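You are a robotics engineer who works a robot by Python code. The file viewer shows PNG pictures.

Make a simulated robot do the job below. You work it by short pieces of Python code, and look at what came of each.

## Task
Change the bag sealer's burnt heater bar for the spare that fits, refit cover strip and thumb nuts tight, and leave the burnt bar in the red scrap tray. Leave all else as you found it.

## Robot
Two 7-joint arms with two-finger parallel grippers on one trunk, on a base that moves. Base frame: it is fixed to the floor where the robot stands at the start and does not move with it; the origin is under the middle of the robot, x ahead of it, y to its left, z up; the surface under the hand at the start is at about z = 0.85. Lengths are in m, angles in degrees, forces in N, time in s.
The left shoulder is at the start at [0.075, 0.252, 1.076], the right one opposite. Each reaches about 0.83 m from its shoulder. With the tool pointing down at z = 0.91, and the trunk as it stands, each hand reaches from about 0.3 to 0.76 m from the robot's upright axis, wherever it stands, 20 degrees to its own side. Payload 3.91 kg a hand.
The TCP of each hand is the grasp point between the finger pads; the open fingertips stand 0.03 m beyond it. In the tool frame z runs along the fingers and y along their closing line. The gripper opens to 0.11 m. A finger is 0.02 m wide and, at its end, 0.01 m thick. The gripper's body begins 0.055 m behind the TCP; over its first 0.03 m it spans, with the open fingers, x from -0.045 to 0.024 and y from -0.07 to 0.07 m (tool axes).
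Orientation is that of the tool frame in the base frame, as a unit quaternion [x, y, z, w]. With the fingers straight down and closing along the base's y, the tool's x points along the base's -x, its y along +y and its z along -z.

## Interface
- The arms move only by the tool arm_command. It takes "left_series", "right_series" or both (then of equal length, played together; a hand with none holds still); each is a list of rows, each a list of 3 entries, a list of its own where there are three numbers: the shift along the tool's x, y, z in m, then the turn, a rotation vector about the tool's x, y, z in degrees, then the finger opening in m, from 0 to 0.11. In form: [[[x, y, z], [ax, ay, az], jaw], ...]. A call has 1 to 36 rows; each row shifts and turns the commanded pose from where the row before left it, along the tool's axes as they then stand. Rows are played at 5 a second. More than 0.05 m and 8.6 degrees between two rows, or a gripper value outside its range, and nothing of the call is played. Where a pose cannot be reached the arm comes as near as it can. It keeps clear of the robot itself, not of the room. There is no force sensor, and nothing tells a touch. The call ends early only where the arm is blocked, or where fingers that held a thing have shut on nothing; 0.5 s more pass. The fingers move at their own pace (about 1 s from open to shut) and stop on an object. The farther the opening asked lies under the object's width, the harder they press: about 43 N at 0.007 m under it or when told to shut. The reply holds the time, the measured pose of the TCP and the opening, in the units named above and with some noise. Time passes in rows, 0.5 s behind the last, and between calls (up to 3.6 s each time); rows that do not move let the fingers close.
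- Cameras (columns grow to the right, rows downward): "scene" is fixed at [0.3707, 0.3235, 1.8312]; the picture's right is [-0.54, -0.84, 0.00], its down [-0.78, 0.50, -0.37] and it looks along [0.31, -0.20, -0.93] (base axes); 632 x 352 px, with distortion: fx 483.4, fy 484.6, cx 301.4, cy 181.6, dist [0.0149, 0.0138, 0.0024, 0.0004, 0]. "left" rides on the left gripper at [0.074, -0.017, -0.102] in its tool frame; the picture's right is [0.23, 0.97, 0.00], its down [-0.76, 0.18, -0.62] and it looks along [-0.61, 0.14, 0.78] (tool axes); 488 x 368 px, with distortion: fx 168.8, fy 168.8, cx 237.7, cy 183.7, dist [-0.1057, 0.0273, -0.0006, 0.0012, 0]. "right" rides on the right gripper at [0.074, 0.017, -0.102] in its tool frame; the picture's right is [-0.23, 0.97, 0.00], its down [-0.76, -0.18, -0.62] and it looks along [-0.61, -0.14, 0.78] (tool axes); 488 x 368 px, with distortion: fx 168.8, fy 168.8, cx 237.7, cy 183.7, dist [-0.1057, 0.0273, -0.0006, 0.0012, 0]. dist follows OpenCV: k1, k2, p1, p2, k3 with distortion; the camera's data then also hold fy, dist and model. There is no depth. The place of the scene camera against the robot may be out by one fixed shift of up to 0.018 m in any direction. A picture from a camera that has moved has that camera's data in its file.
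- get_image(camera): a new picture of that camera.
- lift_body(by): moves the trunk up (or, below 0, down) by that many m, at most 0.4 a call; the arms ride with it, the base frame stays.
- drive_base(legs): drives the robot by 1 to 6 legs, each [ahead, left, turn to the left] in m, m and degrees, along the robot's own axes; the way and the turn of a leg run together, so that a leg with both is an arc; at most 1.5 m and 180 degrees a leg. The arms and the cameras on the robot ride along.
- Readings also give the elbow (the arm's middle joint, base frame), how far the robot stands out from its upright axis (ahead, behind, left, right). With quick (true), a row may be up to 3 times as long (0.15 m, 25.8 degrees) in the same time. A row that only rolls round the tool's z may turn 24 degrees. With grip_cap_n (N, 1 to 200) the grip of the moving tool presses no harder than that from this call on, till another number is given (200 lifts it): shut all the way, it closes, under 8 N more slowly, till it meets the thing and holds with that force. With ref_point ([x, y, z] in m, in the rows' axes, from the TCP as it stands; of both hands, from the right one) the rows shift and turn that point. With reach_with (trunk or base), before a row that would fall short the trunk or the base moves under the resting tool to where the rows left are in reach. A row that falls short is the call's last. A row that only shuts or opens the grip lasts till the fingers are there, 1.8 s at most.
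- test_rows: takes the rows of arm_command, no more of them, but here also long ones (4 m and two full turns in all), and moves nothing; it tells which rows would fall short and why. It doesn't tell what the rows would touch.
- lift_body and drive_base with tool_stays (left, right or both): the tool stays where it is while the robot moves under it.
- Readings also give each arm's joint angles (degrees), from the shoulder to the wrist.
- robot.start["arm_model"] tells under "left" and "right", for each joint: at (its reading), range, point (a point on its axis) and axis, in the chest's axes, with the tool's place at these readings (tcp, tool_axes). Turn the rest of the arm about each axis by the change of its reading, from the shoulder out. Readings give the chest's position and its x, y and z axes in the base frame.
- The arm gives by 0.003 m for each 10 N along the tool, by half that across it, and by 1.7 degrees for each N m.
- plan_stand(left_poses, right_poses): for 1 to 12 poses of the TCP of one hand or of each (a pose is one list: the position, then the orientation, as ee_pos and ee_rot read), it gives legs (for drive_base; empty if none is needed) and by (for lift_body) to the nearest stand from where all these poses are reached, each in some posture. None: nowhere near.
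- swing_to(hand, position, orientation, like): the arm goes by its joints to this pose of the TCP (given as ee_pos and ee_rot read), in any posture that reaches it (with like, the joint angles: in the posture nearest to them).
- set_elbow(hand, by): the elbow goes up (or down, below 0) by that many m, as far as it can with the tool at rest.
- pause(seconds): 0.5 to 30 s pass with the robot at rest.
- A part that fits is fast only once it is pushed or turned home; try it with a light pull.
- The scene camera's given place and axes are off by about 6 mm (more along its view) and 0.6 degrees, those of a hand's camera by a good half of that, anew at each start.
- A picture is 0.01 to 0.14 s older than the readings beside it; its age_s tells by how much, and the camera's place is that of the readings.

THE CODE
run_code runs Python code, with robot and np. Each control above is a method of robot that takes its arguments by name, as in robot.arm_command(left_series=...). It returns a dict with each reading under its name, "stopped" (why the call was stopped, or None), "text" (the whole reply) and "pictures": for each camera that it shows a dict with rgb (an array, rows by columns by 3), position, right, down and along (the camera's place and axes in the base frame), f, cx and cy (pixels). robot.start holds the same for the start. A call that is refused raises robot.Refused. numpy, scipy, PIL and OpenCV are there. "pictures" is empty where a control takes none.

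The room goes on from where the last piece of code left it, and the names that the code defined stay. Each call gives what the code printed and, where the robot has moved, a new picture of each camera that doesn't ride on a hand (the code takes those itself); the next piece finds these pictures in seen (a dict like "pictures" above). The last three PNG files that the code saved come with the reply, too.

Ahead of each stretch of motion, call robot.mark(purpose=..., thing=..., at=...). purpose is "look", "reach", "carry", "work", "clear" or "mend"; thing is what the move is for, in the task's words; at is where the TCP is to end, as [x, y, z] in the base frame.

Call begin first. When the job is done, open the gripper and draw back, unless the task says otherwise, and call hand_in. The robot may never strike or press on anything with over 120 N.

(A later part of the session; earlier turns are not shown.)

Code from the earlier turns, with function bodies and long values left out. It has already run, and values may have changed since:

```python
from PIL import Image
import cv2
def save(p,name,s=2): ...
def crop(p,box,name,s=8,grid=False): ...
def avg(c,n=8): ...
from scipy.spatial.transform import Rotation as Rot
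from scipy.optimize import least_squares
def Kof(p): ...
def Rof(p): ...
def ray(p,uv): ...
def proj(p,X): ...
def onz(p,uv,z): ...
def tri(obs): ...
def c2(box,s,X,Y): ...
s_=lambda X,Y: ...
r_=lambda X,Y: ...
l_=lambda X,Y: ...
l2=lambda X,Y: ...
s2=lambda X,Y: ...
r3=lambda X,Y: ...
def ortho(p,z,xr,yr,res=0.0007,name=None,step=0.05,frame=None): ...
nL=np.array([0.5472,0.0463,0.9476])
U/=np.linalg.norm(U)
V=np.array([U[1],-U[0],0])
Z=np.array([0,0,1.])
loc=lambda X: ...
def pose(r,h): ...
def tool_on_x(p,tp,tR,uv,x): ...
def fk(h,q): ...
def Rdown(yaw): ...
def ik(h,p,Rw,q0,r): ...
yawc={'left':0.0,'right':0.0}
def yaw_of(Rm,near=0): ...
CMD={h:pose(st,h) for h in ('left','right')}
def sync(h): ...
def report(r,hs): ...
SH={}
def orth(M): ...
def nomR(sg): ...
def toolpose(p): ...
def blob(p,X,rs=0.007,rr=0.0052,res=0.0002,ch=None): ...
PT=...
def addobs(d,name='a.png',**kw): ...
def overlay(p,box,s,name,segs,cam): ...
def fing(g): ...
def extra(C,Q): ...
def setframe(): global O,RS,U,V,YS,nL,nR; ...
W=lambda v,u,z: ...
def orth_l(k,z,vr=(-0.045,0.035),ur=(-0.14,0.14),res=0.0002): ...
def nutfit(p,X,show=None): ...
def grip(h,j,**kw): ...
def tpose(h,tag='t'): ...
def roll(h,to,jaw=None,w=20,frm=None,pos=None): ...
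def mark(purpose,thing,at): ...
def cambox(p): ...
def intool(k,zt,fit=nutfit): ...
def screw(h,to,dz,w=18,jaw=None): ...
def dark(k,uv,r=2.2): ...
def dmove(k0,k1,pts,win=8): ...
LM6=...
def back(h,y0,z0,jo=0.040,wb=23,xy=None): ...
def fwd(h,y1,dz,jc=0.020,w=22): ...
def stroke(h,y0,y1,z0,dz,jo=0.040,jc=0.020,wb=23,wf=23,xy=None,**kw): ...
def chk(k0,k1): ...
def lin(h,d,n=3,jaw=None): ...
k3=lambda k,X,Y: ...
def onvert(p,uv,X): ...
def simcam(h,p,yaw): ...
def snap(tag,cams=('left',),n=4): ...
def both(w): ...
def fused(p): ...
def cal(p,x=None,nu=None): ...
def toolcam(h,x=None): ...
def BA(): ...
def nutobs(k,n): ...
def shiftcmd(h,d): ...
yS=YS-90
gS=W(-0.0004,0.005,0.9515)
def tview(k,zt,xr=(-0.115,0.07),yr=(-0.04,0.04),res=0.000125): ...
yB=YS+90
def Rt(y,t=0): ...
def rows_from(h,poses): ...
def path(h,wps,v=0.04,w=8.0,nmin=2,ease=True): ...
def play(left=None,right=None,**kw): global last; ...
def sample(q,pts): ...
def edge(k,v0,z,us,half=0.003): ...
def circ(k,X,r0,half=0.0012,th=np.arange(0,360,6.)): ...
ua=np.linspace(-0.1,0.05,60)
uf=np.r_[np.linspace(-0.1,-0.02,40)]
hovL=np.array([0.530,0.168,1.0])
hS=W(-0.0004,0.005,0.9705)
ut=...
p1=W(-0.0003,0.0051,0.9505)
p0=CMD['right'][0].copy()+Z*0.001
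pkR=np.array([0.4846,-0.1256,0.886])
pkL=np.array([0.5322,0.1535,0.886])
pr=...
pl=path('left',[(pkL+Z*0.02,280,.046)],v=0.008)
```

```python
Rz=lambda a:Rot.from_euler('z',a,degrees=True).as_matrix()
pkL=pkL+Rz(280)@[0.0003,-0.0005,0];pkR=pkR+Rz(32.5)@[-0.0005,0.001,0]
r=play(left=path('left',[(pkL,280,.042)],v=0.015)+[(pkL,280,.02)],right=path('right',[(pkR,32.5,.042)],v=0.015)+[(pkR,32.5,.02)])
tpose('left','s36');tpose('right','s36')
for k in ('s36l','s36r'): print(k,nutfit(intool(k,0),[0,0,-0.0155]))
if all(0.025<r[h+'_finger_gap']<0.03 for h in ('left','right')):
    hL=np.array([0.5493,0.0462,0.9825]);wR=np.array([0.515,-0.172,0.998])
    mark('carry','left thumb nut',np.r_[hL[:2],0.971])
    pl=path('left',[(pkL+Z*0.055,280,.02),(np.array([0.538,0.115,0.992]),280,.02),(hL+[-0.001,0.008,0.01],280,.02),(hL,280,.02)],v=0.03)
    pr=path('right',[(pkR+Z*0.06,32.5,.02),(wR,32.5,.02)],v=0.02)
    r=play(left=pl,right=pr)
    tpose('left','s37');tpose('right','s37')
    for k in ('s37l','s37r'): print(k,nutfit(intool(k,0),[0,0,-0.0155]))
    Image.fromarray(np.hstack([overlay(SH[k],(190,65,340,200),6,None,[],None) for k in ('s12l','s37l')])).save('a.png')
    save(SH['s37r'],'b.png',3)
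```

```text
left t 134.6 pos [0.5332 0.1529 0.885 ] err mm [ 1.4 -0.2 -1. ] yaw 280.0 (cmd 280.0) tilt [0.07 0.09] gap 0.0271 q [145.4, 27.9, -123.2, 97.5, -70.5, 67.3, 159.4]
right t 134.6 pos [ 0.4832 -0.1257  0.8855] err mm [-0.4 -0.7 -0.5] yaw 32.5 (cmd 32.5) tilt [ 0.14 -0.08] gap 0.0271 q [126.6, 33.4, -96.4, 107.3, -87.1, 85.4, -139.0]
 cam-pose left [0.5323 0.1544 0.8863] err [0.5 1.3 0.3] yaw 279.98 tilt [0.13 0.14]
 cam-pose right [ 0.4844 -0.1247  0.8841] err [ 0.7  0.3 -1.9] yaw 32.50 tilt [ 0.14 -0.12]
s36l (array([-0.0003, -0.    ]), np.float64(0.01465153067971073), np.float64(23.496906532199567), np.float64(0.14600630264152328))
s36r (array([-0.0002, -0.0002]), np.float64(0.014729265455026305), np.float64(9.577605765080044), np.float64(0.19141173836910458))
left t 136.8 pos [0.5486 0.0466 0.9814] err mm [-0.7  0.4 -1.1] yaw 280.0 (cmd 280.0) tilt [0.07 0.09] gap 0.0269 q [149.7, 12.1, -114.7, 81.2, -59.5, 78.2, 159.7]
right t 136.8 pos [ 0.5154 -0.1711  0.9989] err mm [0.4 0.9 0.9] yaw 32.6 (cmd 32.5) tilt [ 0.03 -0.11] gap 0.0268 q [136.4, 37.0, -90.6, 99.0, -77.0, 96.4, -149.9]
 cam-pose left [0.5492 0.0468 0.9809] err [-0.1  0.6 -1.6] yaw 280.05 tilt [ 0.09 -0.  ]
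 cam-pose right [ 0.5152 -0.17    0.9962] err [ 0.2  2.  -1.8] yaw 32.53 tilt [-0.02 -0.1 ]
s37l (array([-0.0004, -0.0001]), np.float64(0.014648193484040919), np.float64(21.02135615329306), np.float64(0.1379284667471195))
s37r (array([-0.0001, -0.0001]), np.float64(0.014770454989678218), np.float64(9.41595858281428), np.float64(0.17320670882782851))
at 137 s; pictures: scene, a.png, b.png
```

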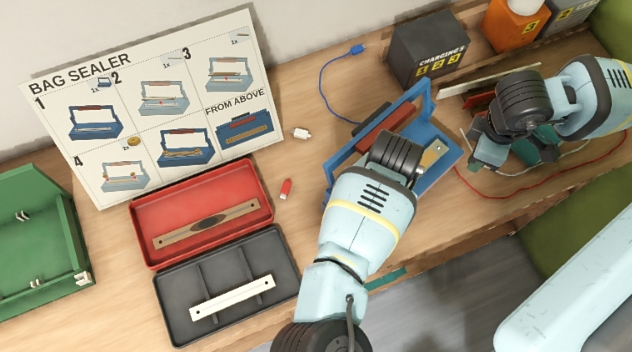

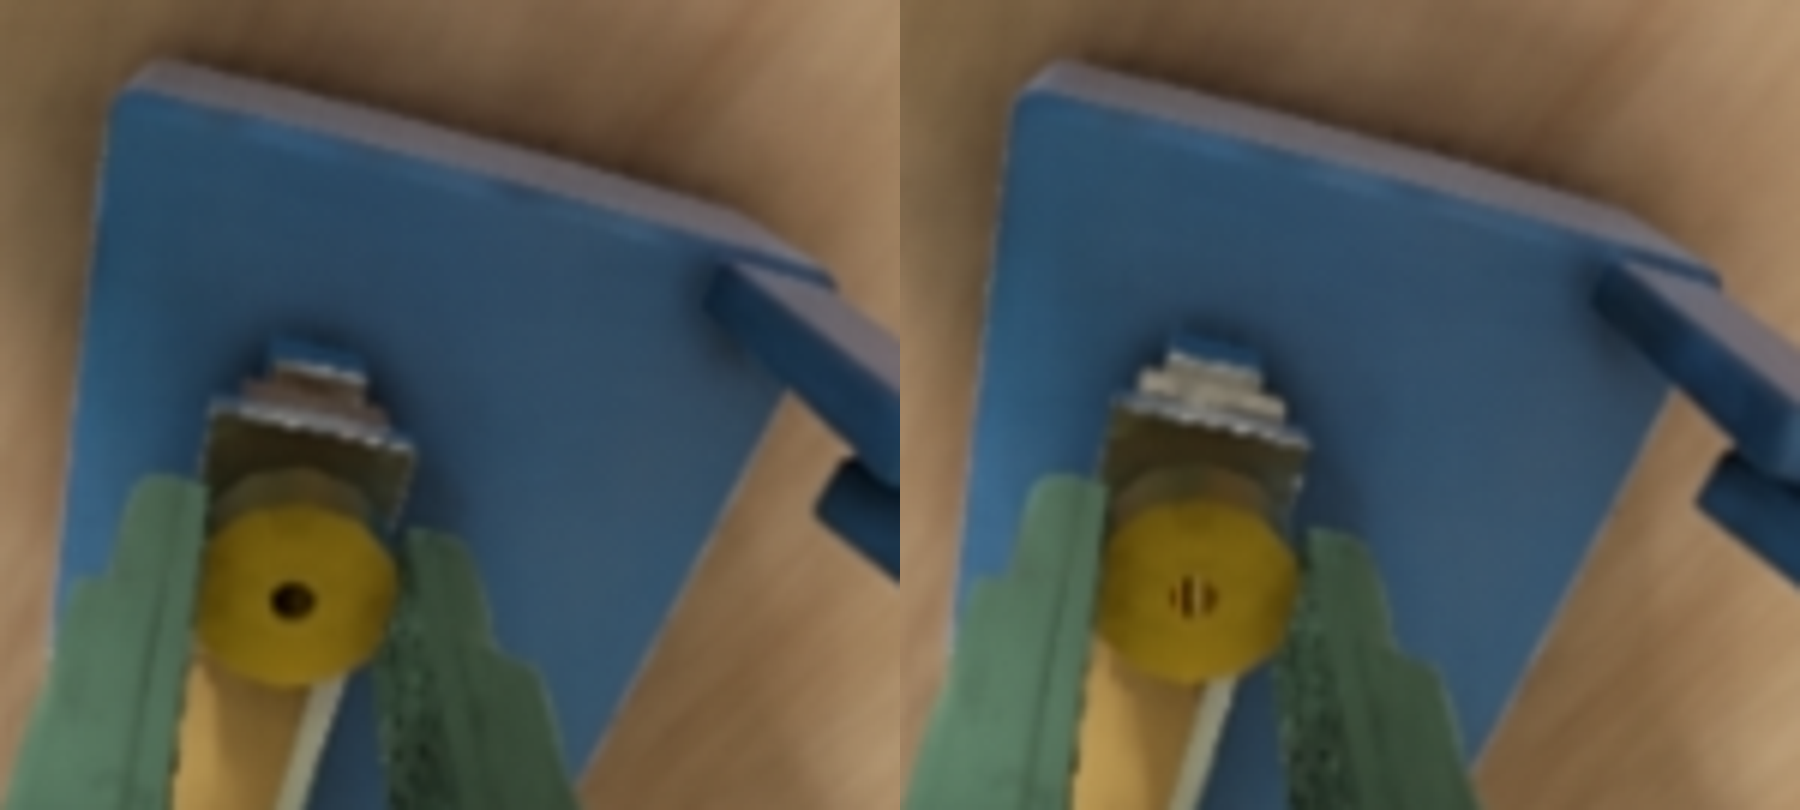

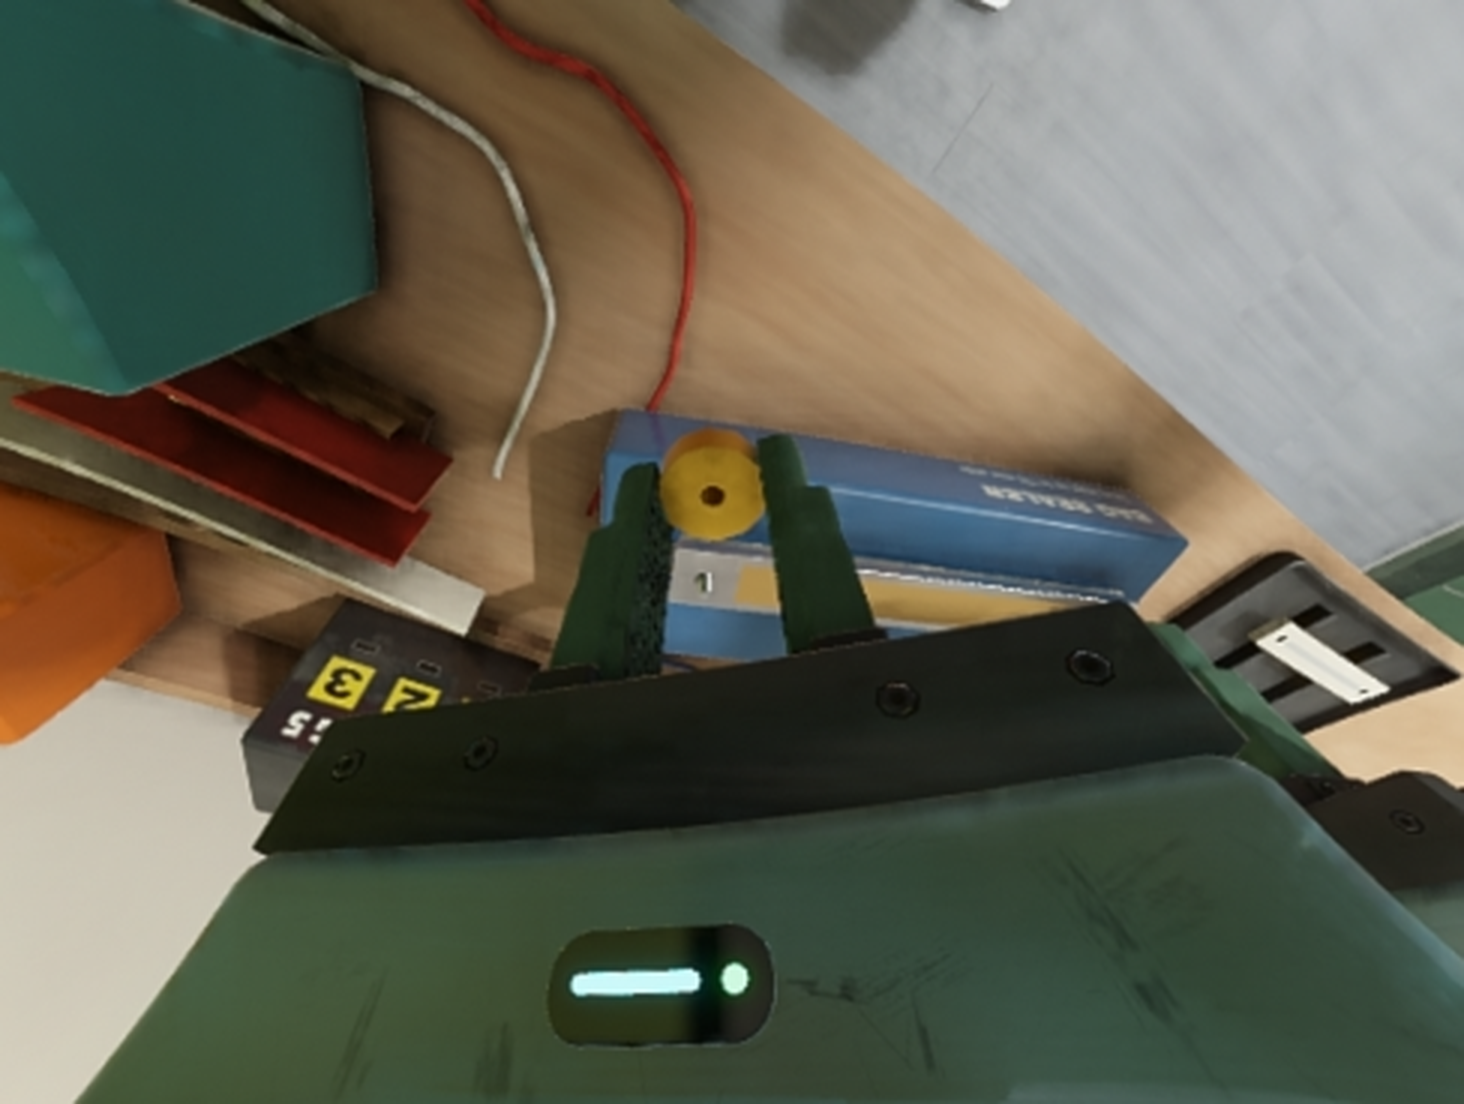

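```python
def eoff(q,P0,P1,nrm,half=0.004,n=30):
    ts=np.linspace(0,1,n);ds=np.arange(-half,half,0.00005)
    pts=(P0+ts[:,None]*(P1-P0))[:,None,:]+ds[None,:,None]*nrm
    S_=sample(q,pts);c=S_[...,0]-S_[...,2]
    g=np.abs(np.gradient(c,axis=1));w=np.clip(g-0.5*g.max(1,keepdims=True),0,None);return np.median((w*ds).sum(1)/w.sum(1))
def locate(k,zt=0.0155):
    q=cal(SH[k]);tp,tR=fused(SH[k]);tp=tp+SH[k].get('nu',np.zeros(6))[:3]
    if k[-1]=='l': E=[(W(-.0393,.10,.907),W(-.0393,.14,.907),V),(W(.0597,.04,.907),W(.0597,.125,.907),V),(W(-.03,.15,.859),W(.05,.15,.859),U)]
    else: E=[(W(-.0393,-.12,.859),W(-.0393,-.03,.859),V),(W(-.03,-.15,.907),W(.035,-.15,.907),U),(W(-.03,.15,.907),W(-.015,.15,.907),U)]
    x=np.zeros(3)
    def f(x):
        q2=dict(q);q2['position']=q['position']+x;return np.array([eoff(q2,*e) for e in E])
    for it in range(3):
        f0=f(x);J=np.array([(f(x+d*0.0005)-f0)/0.0005 for d in np.eye(3)]).T;x=x-np.linalg.solve(J,f0)
    c=nutfit(intool(k,0),[0,0,-zt]);nut=tp+x+tR@np.array([-c[0][0],c[0][1],zt])
    print(k,'tcp',(loc(tp+x)*1000).round(2),'nut',(loc(nut)*1000).round(2),'r %.2f ph %.1f'%(c[1]*1000,c[2]),'corr',(x*1000).round(1));return tp+x,nut
for k,z in (('s7l',.9677),('s9l',.9692),('s10l',.9698),('s11l',.972),('s12l',.9767)): SH[k]['cmd']=(np.array([0.5493,0.0464,z]),280)
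for k in ('s6l','s7l','s9l','s10l','s11l','s12l','s37l'): locate(k)
for k in ('s17r','s181r','s182r','s183r','s184r','s19r'): locate(k)
```

```text
s6l tcp [  1.02 100.52 972.16] nut [  1.07 100.19 956.66] r 14.73 ph 2.1 corr [1.1 0.2 4.5]
s7l tcp [ -1.14  98.97 956.19] nut [ -1.02  98.06 940.69] r 14.76 ph 6.4 corr [ -0.4  -1.4 -11.4]
s9l tcp [ -0.52  99.26 962.02] nut [ -0.56  98.92 946.52] r 14.68 ph 22.3 corr [-0.6 -1.4 -7.4]
s10l tcp [  1.05 100.64 974.76] nut [  1.11  99.96 959.26] r 14.75 ph 5.7 corr [0.6 0.3 5.1]
s11l tcp [ -0.25  99.12 968.11] nut [ -0.34  98.89 952.61] r 14.68 ph 21.1 corr [ 0.  -0.9 -3.8]
s12l tcp [  0.18  99.52 977.86] nut [  0.1   99.26 962.36] r 14.65 ph 20.9 corr [1.1 0.2 0.9]
s37l tcp [  0.09 100.31 979.49] nut [  0.03 100.68 963.99] r 14.65 ph 21.0 corr [ 0.5  0.5 -2.1]
s17r tcp [   1.14 -100.23  967.35] nut [   0.49 -100.74  951.84] r 14.68 ph 7.5 corr [ 0.9 -0.2  0.2]
s181r tcp [   0.83 -100.59  969.23] nut [  -0.27 -101.11  953.73] r 14.50 ph 20.6 corr [ 1.  -0.7  0.3]
s182r tcp [   0.99 -100.35  970.68] nut [  -0.47 -101.04  955.18] r 14.53 ph 6.4 corr [ 0.8 -0.3  0.4]
s183r tcp [   1.74 -100.15  972.27] nut [  -0.93 -101.19  956.76] r 14.33 ph 21.6 corr [ 0.8 -0.6  1. ]
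s184r tcp [   0.69 -100.17  974.87] nut [  -0.96 -100.85  959.37] r 14.30 ph 8.6 corr [1.2 0.  0.9]
s19r tcp [   0.85 -100.21  979.1 ] nut [  -0.79 -100.77  963.6 ] r 14.36 ph 7.9 corr [ 1.4 -0.4  0.3]
at 137 s; pictures: none, as the robot has not moved
```

```python
def rawL(k,zt=0.0155):
    q=cal(SH[k]);tp,tR=fused(SH[k]);tp=tp+SH[k].get('nu',np.zeros(6))[:3]
    E=[(W(-.0393,.10,.907),W(-.0393,.14,.907),V),(W(.0597,.04,.907),W(.0597,.125,.907),V),(W(-.03,.15,.859),W(.05,.15,.859),U),(W(-.03,.15,.907),W(.035,.15,.907),U)]
    e=np.array([eoff(q,*e,half=0.0025) for e in E]);c=nutfit(intool(k,0),[0,0,-zt]);nut=loc(tp+tR@np.array([-c[0][0],c[0][1],zt]))
    print(k,'z %.1f'%(nut[2]*1000),'v by front/back',((nut[0]-e[:2])*1000).round(2),'u by bottom/top',((nut[1]-e[2:])*1000).round(2),'r %.2f ph %.1f'%(c[1]*1000,c[2]),(c[0]*1000).round(2))
for k in ('s6l','s7l','s9l','s10l','s11l','s12l','s37l'): rawL(k)
```

```text
s6l z 952.2 v by front/back [ 0.46 -0.28] u by bottom/top [ 99.69 100.03] r 14.73 ph 2.1 [0.31 0.04]
s7l z 952.1 v by front/back [ 0.51 -0.84] u by bottom/top [99.35 99.55] r 14.76 ph 6.4 [0.9 0.1]
s9l z 954.0 v by front/back [0.41 0.06] u by bottom/top [ 99.79 100.09] r 14.68 ph 22.3 [ 0.3  -0.04]
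s10l z 954.2 v by front/back [0.44 0.61] u by bottom/top [99.4  99.72] r 14.75 ph 5.7 [0.68 0.03]
s11l z 956.4 v by front/back [ 0.11 -0.33] u by bottom/top [99.73 99.92] r 14.68 ph 21.1 [ 0.28 -0.12]
s12l z 961.5 v by front/back [-0.03 -1.28] u by bottom/top [99.06 99.37] r 14.65 ph 20.9 [ 0.26 -0.1 ]
s37l z 966.1 v by front/back [ 0.29 -0.12] u by bottom/top [100.44 100.77] r 14.65 ph 21.0 [-0.37 -0.08]
at 137 s; pictures: none, as the robot has not moved
```

```python
shiftcmd('left',[0,0,-0.001])
p1=CMD['left'][0]-U*0.0007+V*0.0001
r=play(left=[(np.r_[p1[:2],z],280,.02) for z in (0.980,0.978,0.9755,0.973,0.971,0.9693)])
tpose('left','s38');rawL('s38l');print(dmove('s10l','s38l',LM6)[0],dmove('s11l','s38l',LM6)[0])
Image.fromarray(np.hstack([overlay(SH[k],(195,110,285,195),7,None,[],None) for k in ('s10l','s11l','s38l')])).save('a.png')
```

```text
left t 138.2 pos [0.5494 0.0456 0.9716] err mm [-0.1  0.1  2.3] yaw 280.0 (cmd 280.0) tilt [0.07 0.09] gap 0.0269 q [148.7, 12.0, -115.2, 81.4, -60.1, 77.2, 160.0]
 cam-pose left [0.5493 0.0474 0.969 ] err [-0.3  1.9 -0.3] yaw 280.04 tilt [0.06 0.16]
s38l z 954.5 v by front/back [0.2  0.07] u by bottom/top [ 99.78 100.01] r 14.64 ph 22.7 [-0.4  -0.03]
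[ 0.01 -0.41  0.98] [ 0.52 -0.36 -1.51]
at 138 s; pictures: scene, a.png
```

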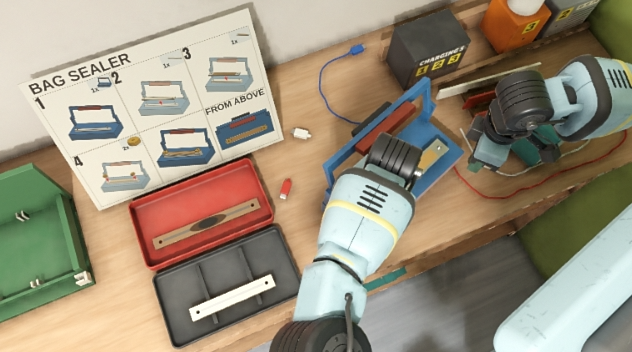

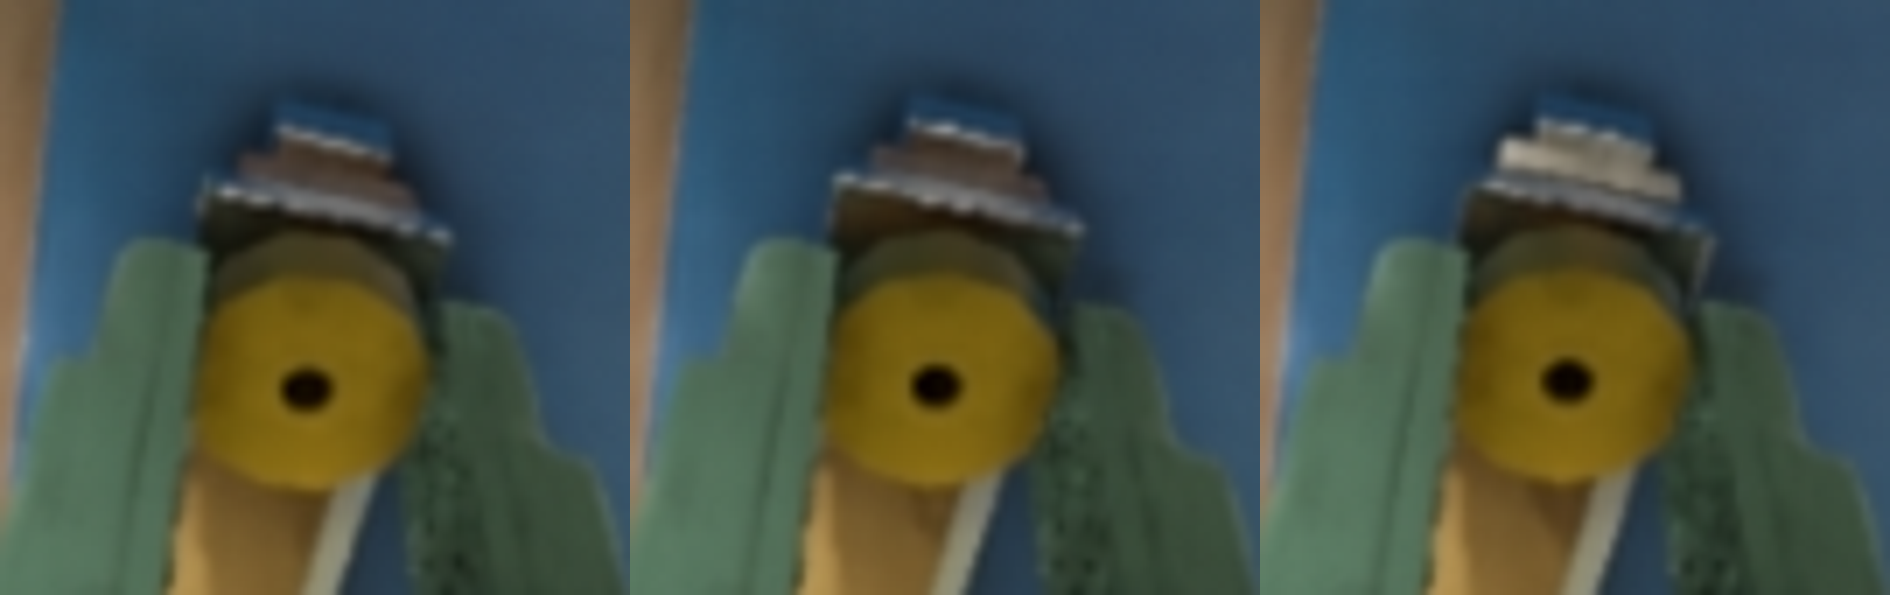

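```python
xyL=np.array([0.5494,0.0460])
mark('work','left thumb nut',np.r_[xyL,0.9665])
p0=CMD['left'][0].copy();p1=np.r_[xyL,0.9682]
r=play(left=[(p0+(p1-p0)*min(1,(280-y)/200),y,j) for _,y,j in roll('left',-35,w=18)])
tpose('left','s39')
save(SH['s39l'],'a.png',3)
def dloc(k0,k1,pts):
    d=dmove(k0,k1,pts)[0];a=nutfit(intool(k0,0),[0,0,-0.0155]);b=nutfit(intool(k1,0),[0,0,-0.0155])
    print(k0,k1,'hand',d,'nut in hand',((b[0]-a[0])*1000).round(2),'r %.2f ph %.1f'%(b[1]*1000,b[2]))
LM4=np.array([LM6[0],LM6[1],LM6[2],LM6[4],W(0,0.117,0.921),[0.614,-0.262,0.859]]);print(proj(cal(SH['s4l']),LM4))
dloc('s4l','s39l',LM4[:4])
r=stroke('left',280,-35,0.9695,-0.0015,xy=xyL);tpose('left','s40');dloc('s4l','s40l',LM4[:4])
Image.fromarray(np.hstack([overlay(SH[k],(195,110,285,195),7,None,[],None) for k in ('s4l','s39l','s40l')])).save('b.png')
```

```text
left t 142.4 pos [0.5492 0.046  0.971 ] err mm [-0.2  0.   2.8] yaw -35.2 (cmd -35.0) tilt [-0.03 -0.11] gap 0.0269 q [130.8, 15.9, -89.4, 81.7, -81.3, 94.4, -149.0]
 cam-pose left [0.55   0.0462 0.971 ] err [0.6 0.2 2.8] yaw -35.11 tilt [ 0.06 -0.22]
[[264.9344  78.7626]
 [298.6734 166.3037]
 [339.0866 221.6575]
 [334.3972 183.1465]
 [254.1043 139.2826]
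 [108.5965 214.9738]]
s4l s39l hand [ 1.36 -0.2   0.82] nut in hand [-0.68  0.02] r 14.66 ph 22.6
left t 150.0 pos [0.5491 0.0461 0.9712] err mm [-0.3  0.1  3.2] yaw -35.3 (cmd -35.0) tilt [-0.03 -0.11] gap 0.0269 q [131.3, 15.8, -89.4, 81.5, -81.0, 94.6, -149.2]
 cam-pose left [0.5499 0.0462 0.9711] err [0.5 0.2 3.1] yaw -35.27 tilt [ 0.02 -0.18]
s4l s40l hand [ 1.05 -0.39  1.05] nut in hand [-0.97 -0.21] r 14.60 ph 10.1
at 150 s; pictures: scene, a.png, b.png
```

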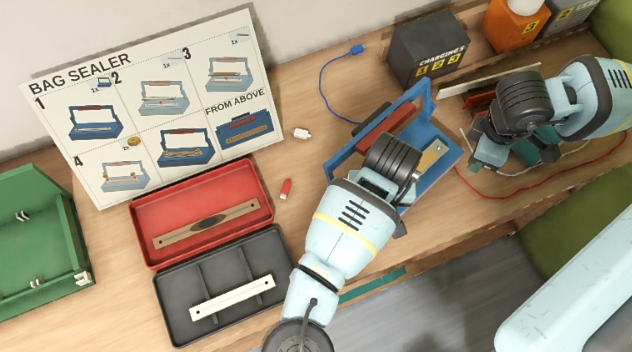

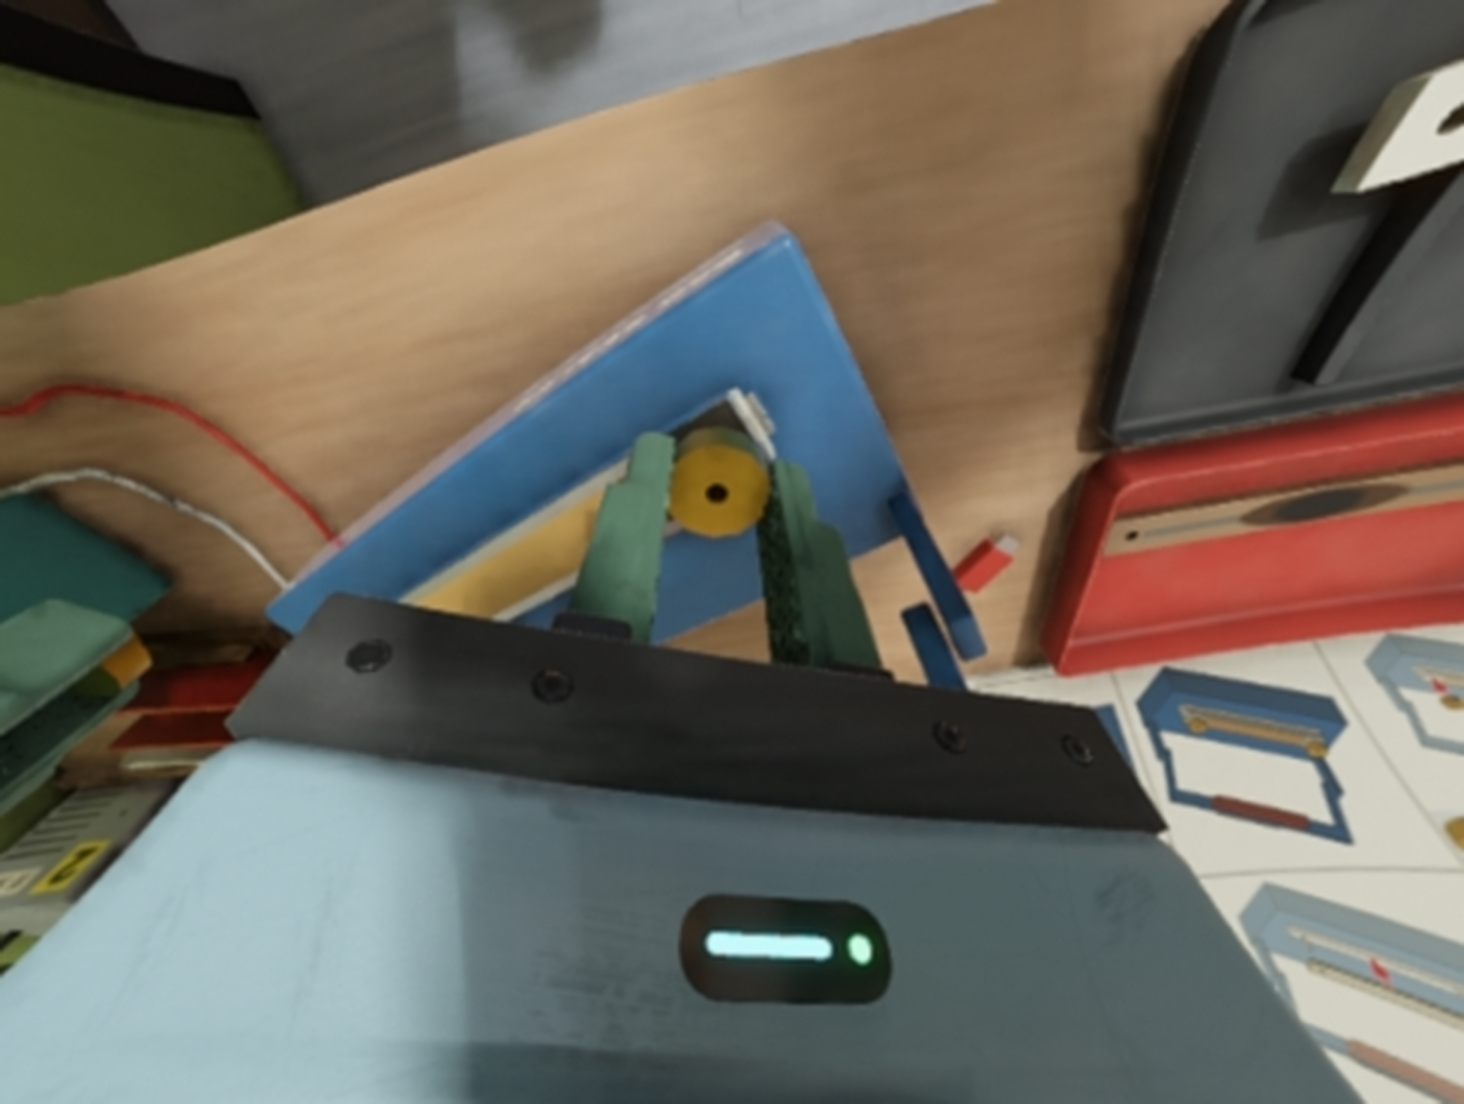

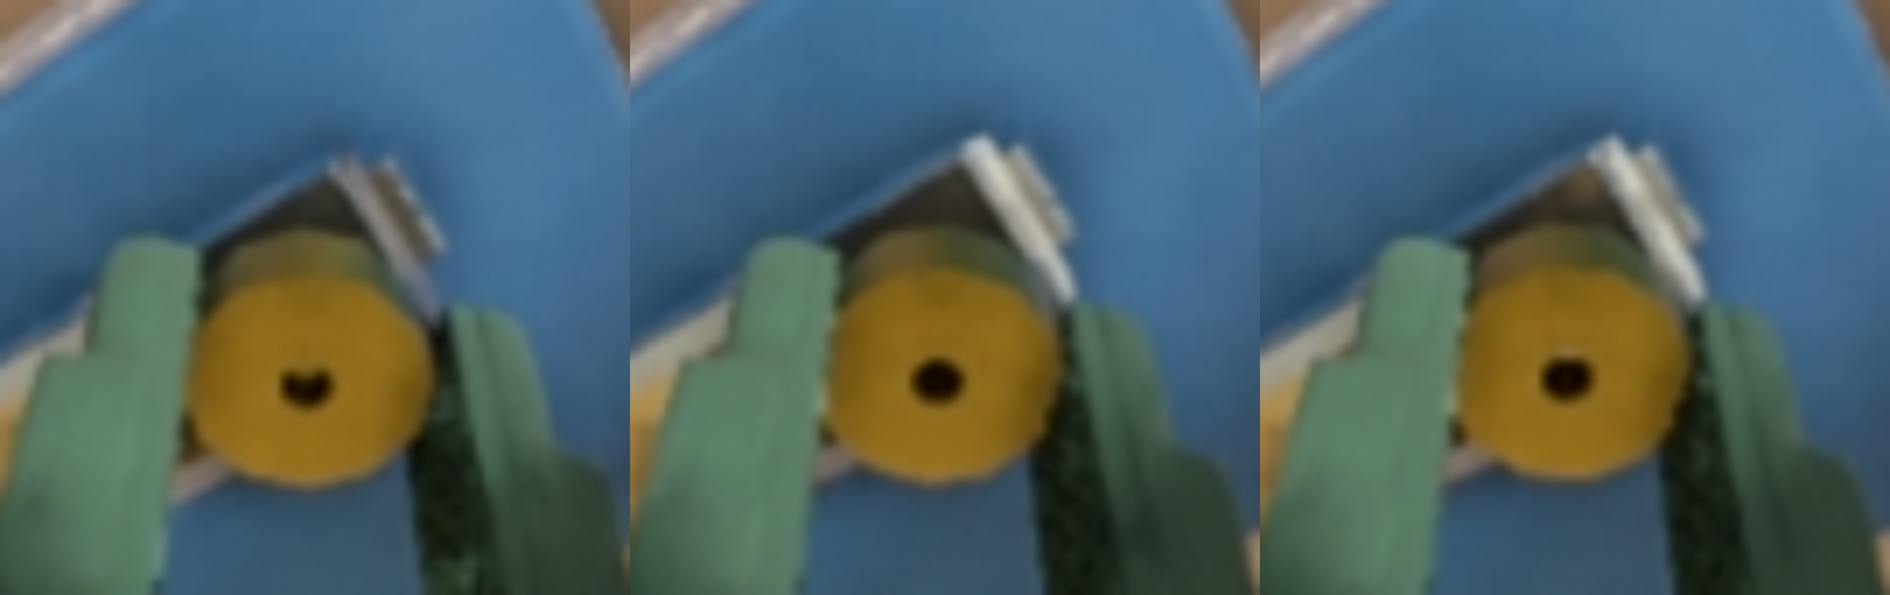

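```python
def relpose(k0,k1,pts,win=7):
    p=cal(SH[k0]);q=cal(SH[k1])
    def prep(k):
        g=np.log(SH[k]['rgb'].astype(np.float32)+15);g=g[...,0]*0.7+g[...,1]*0.3;g=g-cv2.GaussianBlur(g,(0,0),4);return np.clip(g*200+128,0,255).astype(np.uint8)
    uv=proj(p,pts).astype(np.float32);g=proj(q,pts).astype(np.float32)
    uv1,ok,err=cv2.calcOpticalFlowPyrLK(prep(k0),prep(k1),uv.reshape(-1,1,2),g.reshape(-1,1,2).copy(),winSize=(2*win+1,)*2,maxLevel=0,flags=cv2.OPTFLOW_USE_INITIAL_FLOW,criteria=(3,50,0.001));uv1=uv1[:,0]
    def cam(x):
        c=dict(q);c['position']=q['position']+x[:3];c['right'],c['down'],c['along']=(Rot.from_rotvec(x[3:]).as_matrix()@Rof(q)).T;return c
    s=least_squares(lambda x:np.r_[((proj(cam(x),pts)-uv1)/0.15).ravel(),x[3:]/np.radians(0.1)],np.zeros(6),x_scale=0.001,loss='cauchy',f_scale=2)
    return cam(s.x),np.median(np.abs(s.fun[:-3]))*0.15
def nutz(k0,k1,pts,stud,zt=0.0155):
    c,e=relpose(k0,k1,pts) if k0!=k1 else (cal(SH[k0]),0)
    t=intool(k1,0);f=nutfit(t,[0,0,-zt]);uv=proj(t,np.r_[f[0],-zt])[0];X=onvert(c,uv,stud)
    print(k1,'cam',(c['position']*1000).round(2),'nut z %.2f'%(X[2]*1000),'res %.2f'%e,'r %.2f ph %.1f'%(f[1]*1000,f[2]),(f[0]*1000).round(2),'yaw %.2f'%yaw_of(Rof(c)@Rof(toolcam(SH[k1]['cam'])).T,SH[k1]['cmd'][1]));return X[2]
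q=cal(SH['s39l'])
LM4=np.array([onz(q,c2((0,0),3,*uv),z) for uv,z in (((785,238),.907),((893,503),.907),((968,652),.99),((910,612),.975),((1003,545),.861),((968,585),.861),((1112,440),.872),((1062,668),.885),((1338,188),.872),((1132,535),.87),((270,612),.907),((338,541),.86),((60,390),.86),((90,472),.86),((1105,458),.86))])
for k in ('s3l','s4l','s39l','s40l'): nutz('s39l',k,LM4,nL)
q=cal(SH['s6l'])
LM6=np.array([onz(q,c2((0,0),3,*uv),z) for uv,z in (((626,248),.907),((935,350),.907),((1120,450),.99),((995,466),.975),((1322,655),1.02),((1172,258),.861),((1140,362),.861),((1187,503),.86),((1225,85),.862),((1440,330),.885),((990,343),.9),((1090,567),.865),((1208,878),1.04))])
for k in ('s6l','s7l','s9l','s10l','s11l','s12l','s37l','s38l'): nutz('s10l',k,LM6,nL)
```

```text
s3l cam [ 478.84   72.95 1069.84] nut z 951.72 res 0.14 r 14.91 ph 0.6 [0.89 0.4 ] yaw -35.04
s4l cam [ 478.99   73.37 1071.  ] nut z 951.83 res 0.13 r 14.74 ph 29.3 [0.33 0.03] yaw -35.01
s39l cam [ 479.53   73.63 1073.43] nut z 954.53 res 0.00 r 14.66 ph 22.6 [-0.35  0.05] yaw -35.09
s40l cam [ 479.47   73.63 1073.49] nut z 953.74 res 0.07 r 14.60 ph 10.1 [-0.64 -0.18] yaw -35.17
s6l cam [ 519.54  116.32 1070.83] nut z 951.88 res 0.12 r 14.73 ph 2.1 [0.31 0.04] yaw 279.86
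s7l cam [ 519.35  115.91 1071.07] nut z 952.92 res 0.12 r 14.76 ph 6.4 [0.9 0.1] yaw 279.97
s9l cam [ 519.67  116.34 1072.5 ] nut z 953.63 res 0.07 r 14.68 ph 22.3 [ 0.3  -0.04] yaw 279.87
s10l cam [ 519.36  116.03 1073.11] nut z 954.59 res 0.00 r 14.75 ph 5.7 [0.68 0.03] yaw 279.98
s11l cam [ 518.63  115.63 1075.57] nut z 956.31 res 0.05 r 14.68 ph 21.1 [ 0.28 -0.12] yaw 280.09
s12l cam [ 518.73  116.07 1080.73] nut z 962.20 res 0.18 r 14.65 ph 20.9 [ 0.26 -0.1 ] yaw 279.82
s37l cam [ 518.48  116.38 1084.09] nut z 963.71 res 0.23 r 14.65 ph 21.0 [-0.37 -0.08] yaw 280.01
s38l cam [ 519.57  115.59 1074.35] nut z 954.73 res 0.05 r 14.64 ph 22.7 [-0.4  -0.03] yaw 279.96
at 150 s; pictures: none, as the robot has not moved
```

```python
r=stroke('left',280,-35,0.9672,-0.0011,xy=xyL);tpose('left','s41');nutz('s39l','s41l',LM4,nL)
r=stroke('left',280,100,0.9663,-0.0006,xy=xyL);tpose('left','s42');snap('s42',('right','scene'))
q=cal(SH['s5l'])
LM5=np.array([onz(q,c2((0,0),3,*uv),z) for uv,z in (((85,113),.865),((42,222),.862),((310,410),.861),((368,478),.861),((163,453),.862),((115,472),.885),((165,582),1.035),((531,495),.907),((478,565),.975),((135,607),1.03),((481,487),.907))])
for k in ('s5l','s42l'): nutz('s5l',k,LM5,nL)
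```

```text
left t 157.7 pos [0.5489 0.0455 0.9652] err mm [-0.5 -0.5 -0.9] yaw -35.5 (cmd -35.0) tilt [-0.03 -0.11] gap 0.0269 q [130.8, 16.0, -89.4, 81.8, -81.5, 94.3, -149.2]
 cam-pose left [0.551  0.0457 0.9656] err [ 1.6 -0.3 -0.5] yaw -35.46 tilt [ 0.13 -0.08]
s41l cam [ 479.71   73.87 1069.98] nut z 952.81 res 0.15 r 14.89 ph 21.0 [0.58 0.16] yaw -35.43
left t 164.2 pos [0.5478 0.0463 0.9659] err mm [-1.6  0.3  0.2] yaw 99.7 (cmd 100.0) tilt [-0.18  0.15] gap 0.0269 q [135.4, 15.7, -96.2, 81.7, -76.2, 89.8, -15.2]
 cam-pose left [0.5504 0.048  0.9652] err [ 1.   2.  -0.5] yaw 99.55 tilt [-0.12  0.08]
s5l cam [ 579.96  -22.45 1070.12] nut z 951.43 res 0.00 r 14.81 ph 29.9 [ 0.29 -0.08] yaw 100.02
s42l cam [ 579.58  -21.61 1068.82] nut z 952.08 res 0.13 r 14.95 ph 8.5 [0.56 0.17] yaw 99.62
at 164 s; pictures: scene
```

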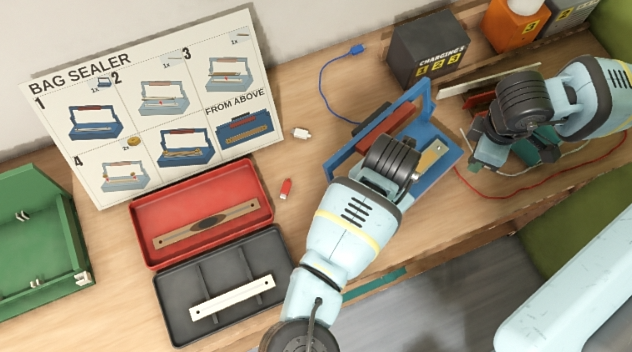

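```python
r=play(left=screw('left',-35,-0.0003,w=15));tpose('left','s43');nutz('s39l','s43l',LM4,nL)
```

```text
left t 166.5 pos [0.5488 0.046  0.966 ] err mm [-0.6  0.   0.6] yaw -35.0 (cmd -35.0) tilt [0.18 0.18] gap 0.0269 q [130.6, 15.8, -89.0, 81.8, -82.0, 94.7, -148.7]
 cam-pose left [0.5503 0.0452 0.9647] err [ 0.9 -0.8 -0.7] yaw -34.99 tilt [0.1 0.1]
s43l cam [ 479.26   73.16 1069.15] nut z 952.05 res 0.11 r 14.85 ph 11.7 [0.51 0.15] yaw -35.05
at 166 s; pictures: scene
```

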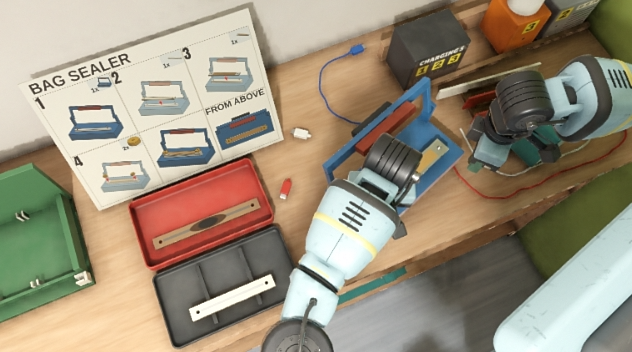

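```python
r=play(left=roll('left',-53,w=6));tpose('left','s44');snap('s44',('right','scene'))
print(nutfit(intool('s44l',0),[0,0,-0.0145]))
ims=[]
for k in ('s40l','s42l','s43l','s44l'):
    p=intool(k,0);ims.append(ortho(p,-0.0145,(-0.025,0.025),(-0.02,0.02),0.0001))
Image.fromarray(np.hstack(ims)).save('a.png')
for k in ('s8l','s4l','s43l','s44l'): print(k,edge(k,-0.0393,0.859,np.linspace(-0.1,0.13,60)))
```

```text
left t 167.5 pos [0.5486 0.0459 0.966 ] err mm [-0.8 -0.1  0.6] yaw -53.1 (cmd -53.0) tilt [0.15 0.05] gap 0.0269 q [129.9, 15.8, -88.0, 81.9, -82.8, 95.3, -166.5]
 cam-pose left [0.5498 0.0467 0.9649] err [ 0.4  0.7 -0.5] yaw -53.02 tilt [0.18 0.  ]
(array([-0.0001,  0.0001]), np.float64(0.01477930999593239), np.float64(9.273650056976699), np.float64(0.1480618702640602))
s8l [-40.2345 -39.7562]
s4l [-40.5847 -39.7678]
s43l [-41.2369 -40.2239]
s44l [-39.5638 -38.8686]
at 167 s; pictures: scene, a.png
```

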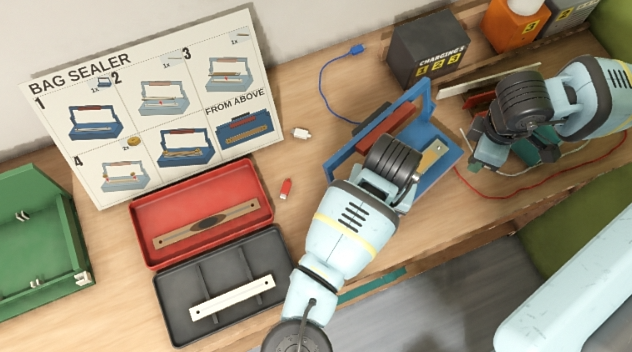

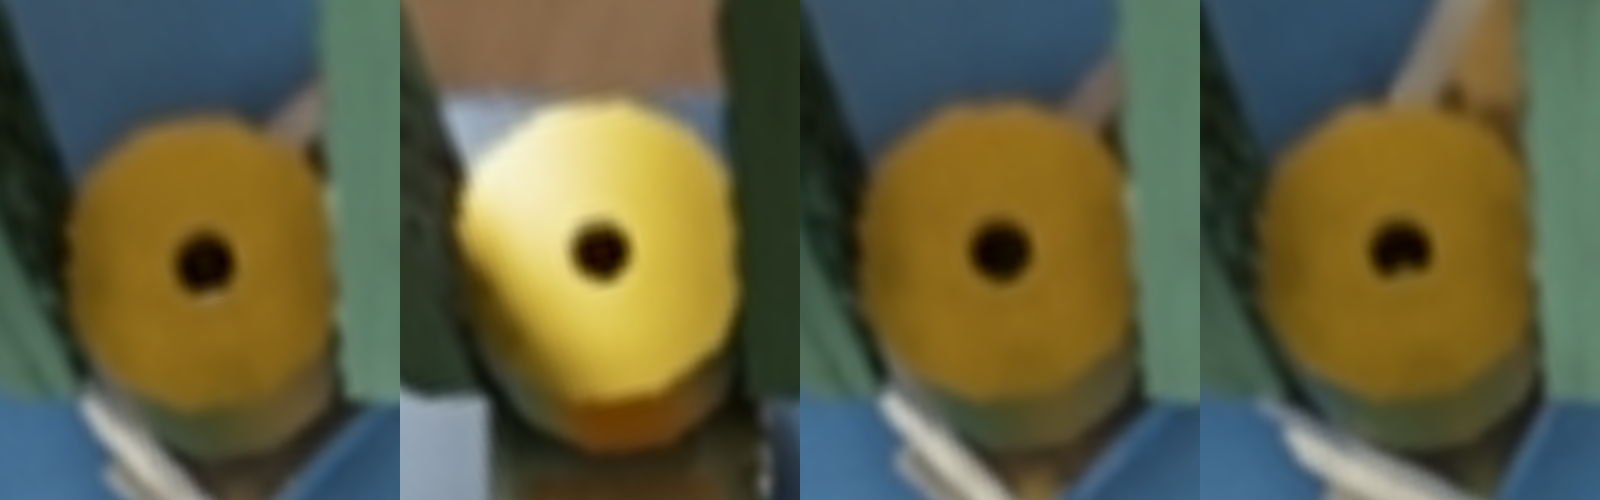

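```python
def tighten(h,ylim,step=20,tag='t'):
    i=0
    while yawc[h]-step>=ylim:
        p=CMD[h][0];y=yawc[h]
        r=play(**{h:[(p,y-step*f,.02) for f in (1/3,2/3,1)]});k=tag+str(i);tp,tR=tpose(h,k);i+=1
        lag=(yaw_of(tR,yawc[h])+yaw_of(pose(r,h)[1],yawc[h]))/2-yawc[h];f=nutfit(intool(k+h[0],0),[0,0,-0.015])
        print('   lag %.2f phase %.1f gap %.4f'%(lag,f[2],r[h+'_finger_gap']))
        if r['stopped'] or lag>0.45 or r[h+'_finger_gap']>0.0274: break
    return k+h[0]
ps=back('left',127,0.966,xy=xyL);r=play(left=ps+[(ps[-1][0],127,.02)]+roll('left',107,jaw=.02,w=8,frm=127,pos=ps[-1][0]));tpose('left','s45');print(nutfit(intool('s45l',0),[0,0,-0.015]))
k='s45l'
if r['left_finger_gap']<0.0274 and yaw_of(pose(r,'left')[1],107)<107.45: k=tighten('left',-40,tag='tl')
snap('s46',('right','scene'));save(SH[k],'a.png',3)
```

```text
left t 171.6 pos [0.5499 0.0451 0.9665] err mm [ 0.5 -0.9  0.5] yaw 107.0 (cmd 107.0) tilt [-0.07 -0.09] gap 0.0269 q [135.8, 15.5, -96.7, 81.7, -75.9, 89.3, -7.7]
 cam-pose left [0.5511 0.046  0.966 ] err [ 1.7  0.  -0. ] yaw 107.08 tilt [0.01 0.06]
(array([ 0.0013, -0.0001]), np.float64(0.014873872775438168), np.float64(6.56034011659821), np.float64(0.11816757287233211))
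left t 172.6 pos [0.5494 0.0451 0.9664] err mm [ 0.  -0.9  0.4] yaw 86.8 (cmd 87.0) tilt [-0.08 -0.08] gap 0.0269 q [134.6, 15.7, -95.0, 81.8, -77.2, 90.5, -27.6]
 cam-pose left [0.5494 0.0468 0.9653] err [ 0.   0.8 -0.7] yaw 86.85 tilt [-0.05  0.05]
   lag -0.20 phase 8.5 gap 0.0269
left t 173.6 pos [0.5478 0.0456 0.9648] err mm [-1.6 -0.4 -1.2] yaw 66.9 (cmd 67.0) tilt [-0.1  -0.06] gap 0.0269 q [133.5, 15.7, -93.4, 81.8, -78.4, 91.6, -47.3]
 cam-pose left [0.5497 0.0463 0.9668] err [0.3 0.3 0.8] yaw 66.89 tilt [-0.06 -0.02]
   lag -0.10 phase 9.1 gap 0.0269
left t 174.6 pos [0.5474 0.0458 0.9648] err mm [-2.  -0.2 -1.2] yaw 46.9 (cmd 47.0) tilt [-0.05  0.11] gap 0.0269 q [133.2, 15.8, -92.9, 81.9, -78.8, 91.9, -67.1]
 cam-pose left [0.5494 0.0457 0.9661] err [ 0.  -0.3  0.1] yaw 47.01 tilt [-0.05  0.07]
   lag -0.03 phase 8.8 gap 0.0269
left t 175.6 pos [0.5475 0.0465 0.9657] err mm [-1.9  0.5 -0.3] yaw 26.7 (cmd 27.0) tilt [-0.03  0.11] gap 0.0269 q [132.2, 15.9, -91.5, 81.9, -79.9, 92.9, -87.0]
 cam-pose left [0.5482 0.0462 0.9651] err [-1.2  0.2 -0.9] yaw 26.85 tilt [-0.09  0.14]
   lag -0.22 phase 8.4 gap 0.0269
left t 176.6 pos [0.5474 0.0469 0.9657] err mm [-2.   0.9 -0.3] yaw 6.8 (cmd 7.0) tilt [-0.01  0.11] gap 0.0269 q [131.3, 15.9, -90.2, 82.0, -80.9, 93.9, -106.8]
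 cam-pose left [0.5487 0.0466 0.9667] err [-0.7  0.6  0.7] yaw 6.92 tilt [0.03 0.1 ]
   lag -0.16 phase 8.8 gap 0.0269
left t 177.5 pos [0.5483 0.0474 0.9669] err mm [-1.1  1.4  0.9] yaw -13.3 (cmd -13.0) tilt [0. 0.] gap 0.0269 q [131.7, 16.0, -90.3, 82.0, -80.6, 93.9, -127.0]
 cam-pose left [0.5487 0.0477 0.9667] err [-0.7  1.7  0.7] yaw -13.29 tilt [-0.03  0.1 ]
   lag -0.31 phase 8.9 gap 0.0269
left t 178.4 pos [0.5485 0.0477 0.9669] err mm [-0.9  1.7  0.9] yaw -33.2 (cmd -33.0) tilt [-0.19  0.18] gap 0.0269 q [130.9, 15.9, -89.1, 81.8, -81.5, 94.9, -146.9]
 cam-pose left [0.5487 0.0474 0.9649] err [-0.7  1.4 -1.1] yaw -33.27 tilt [-0.18  0.09]
   lag -0.26 phase 10.2 gap 0.0269
at 178 s; pictures: scene, a.png
```

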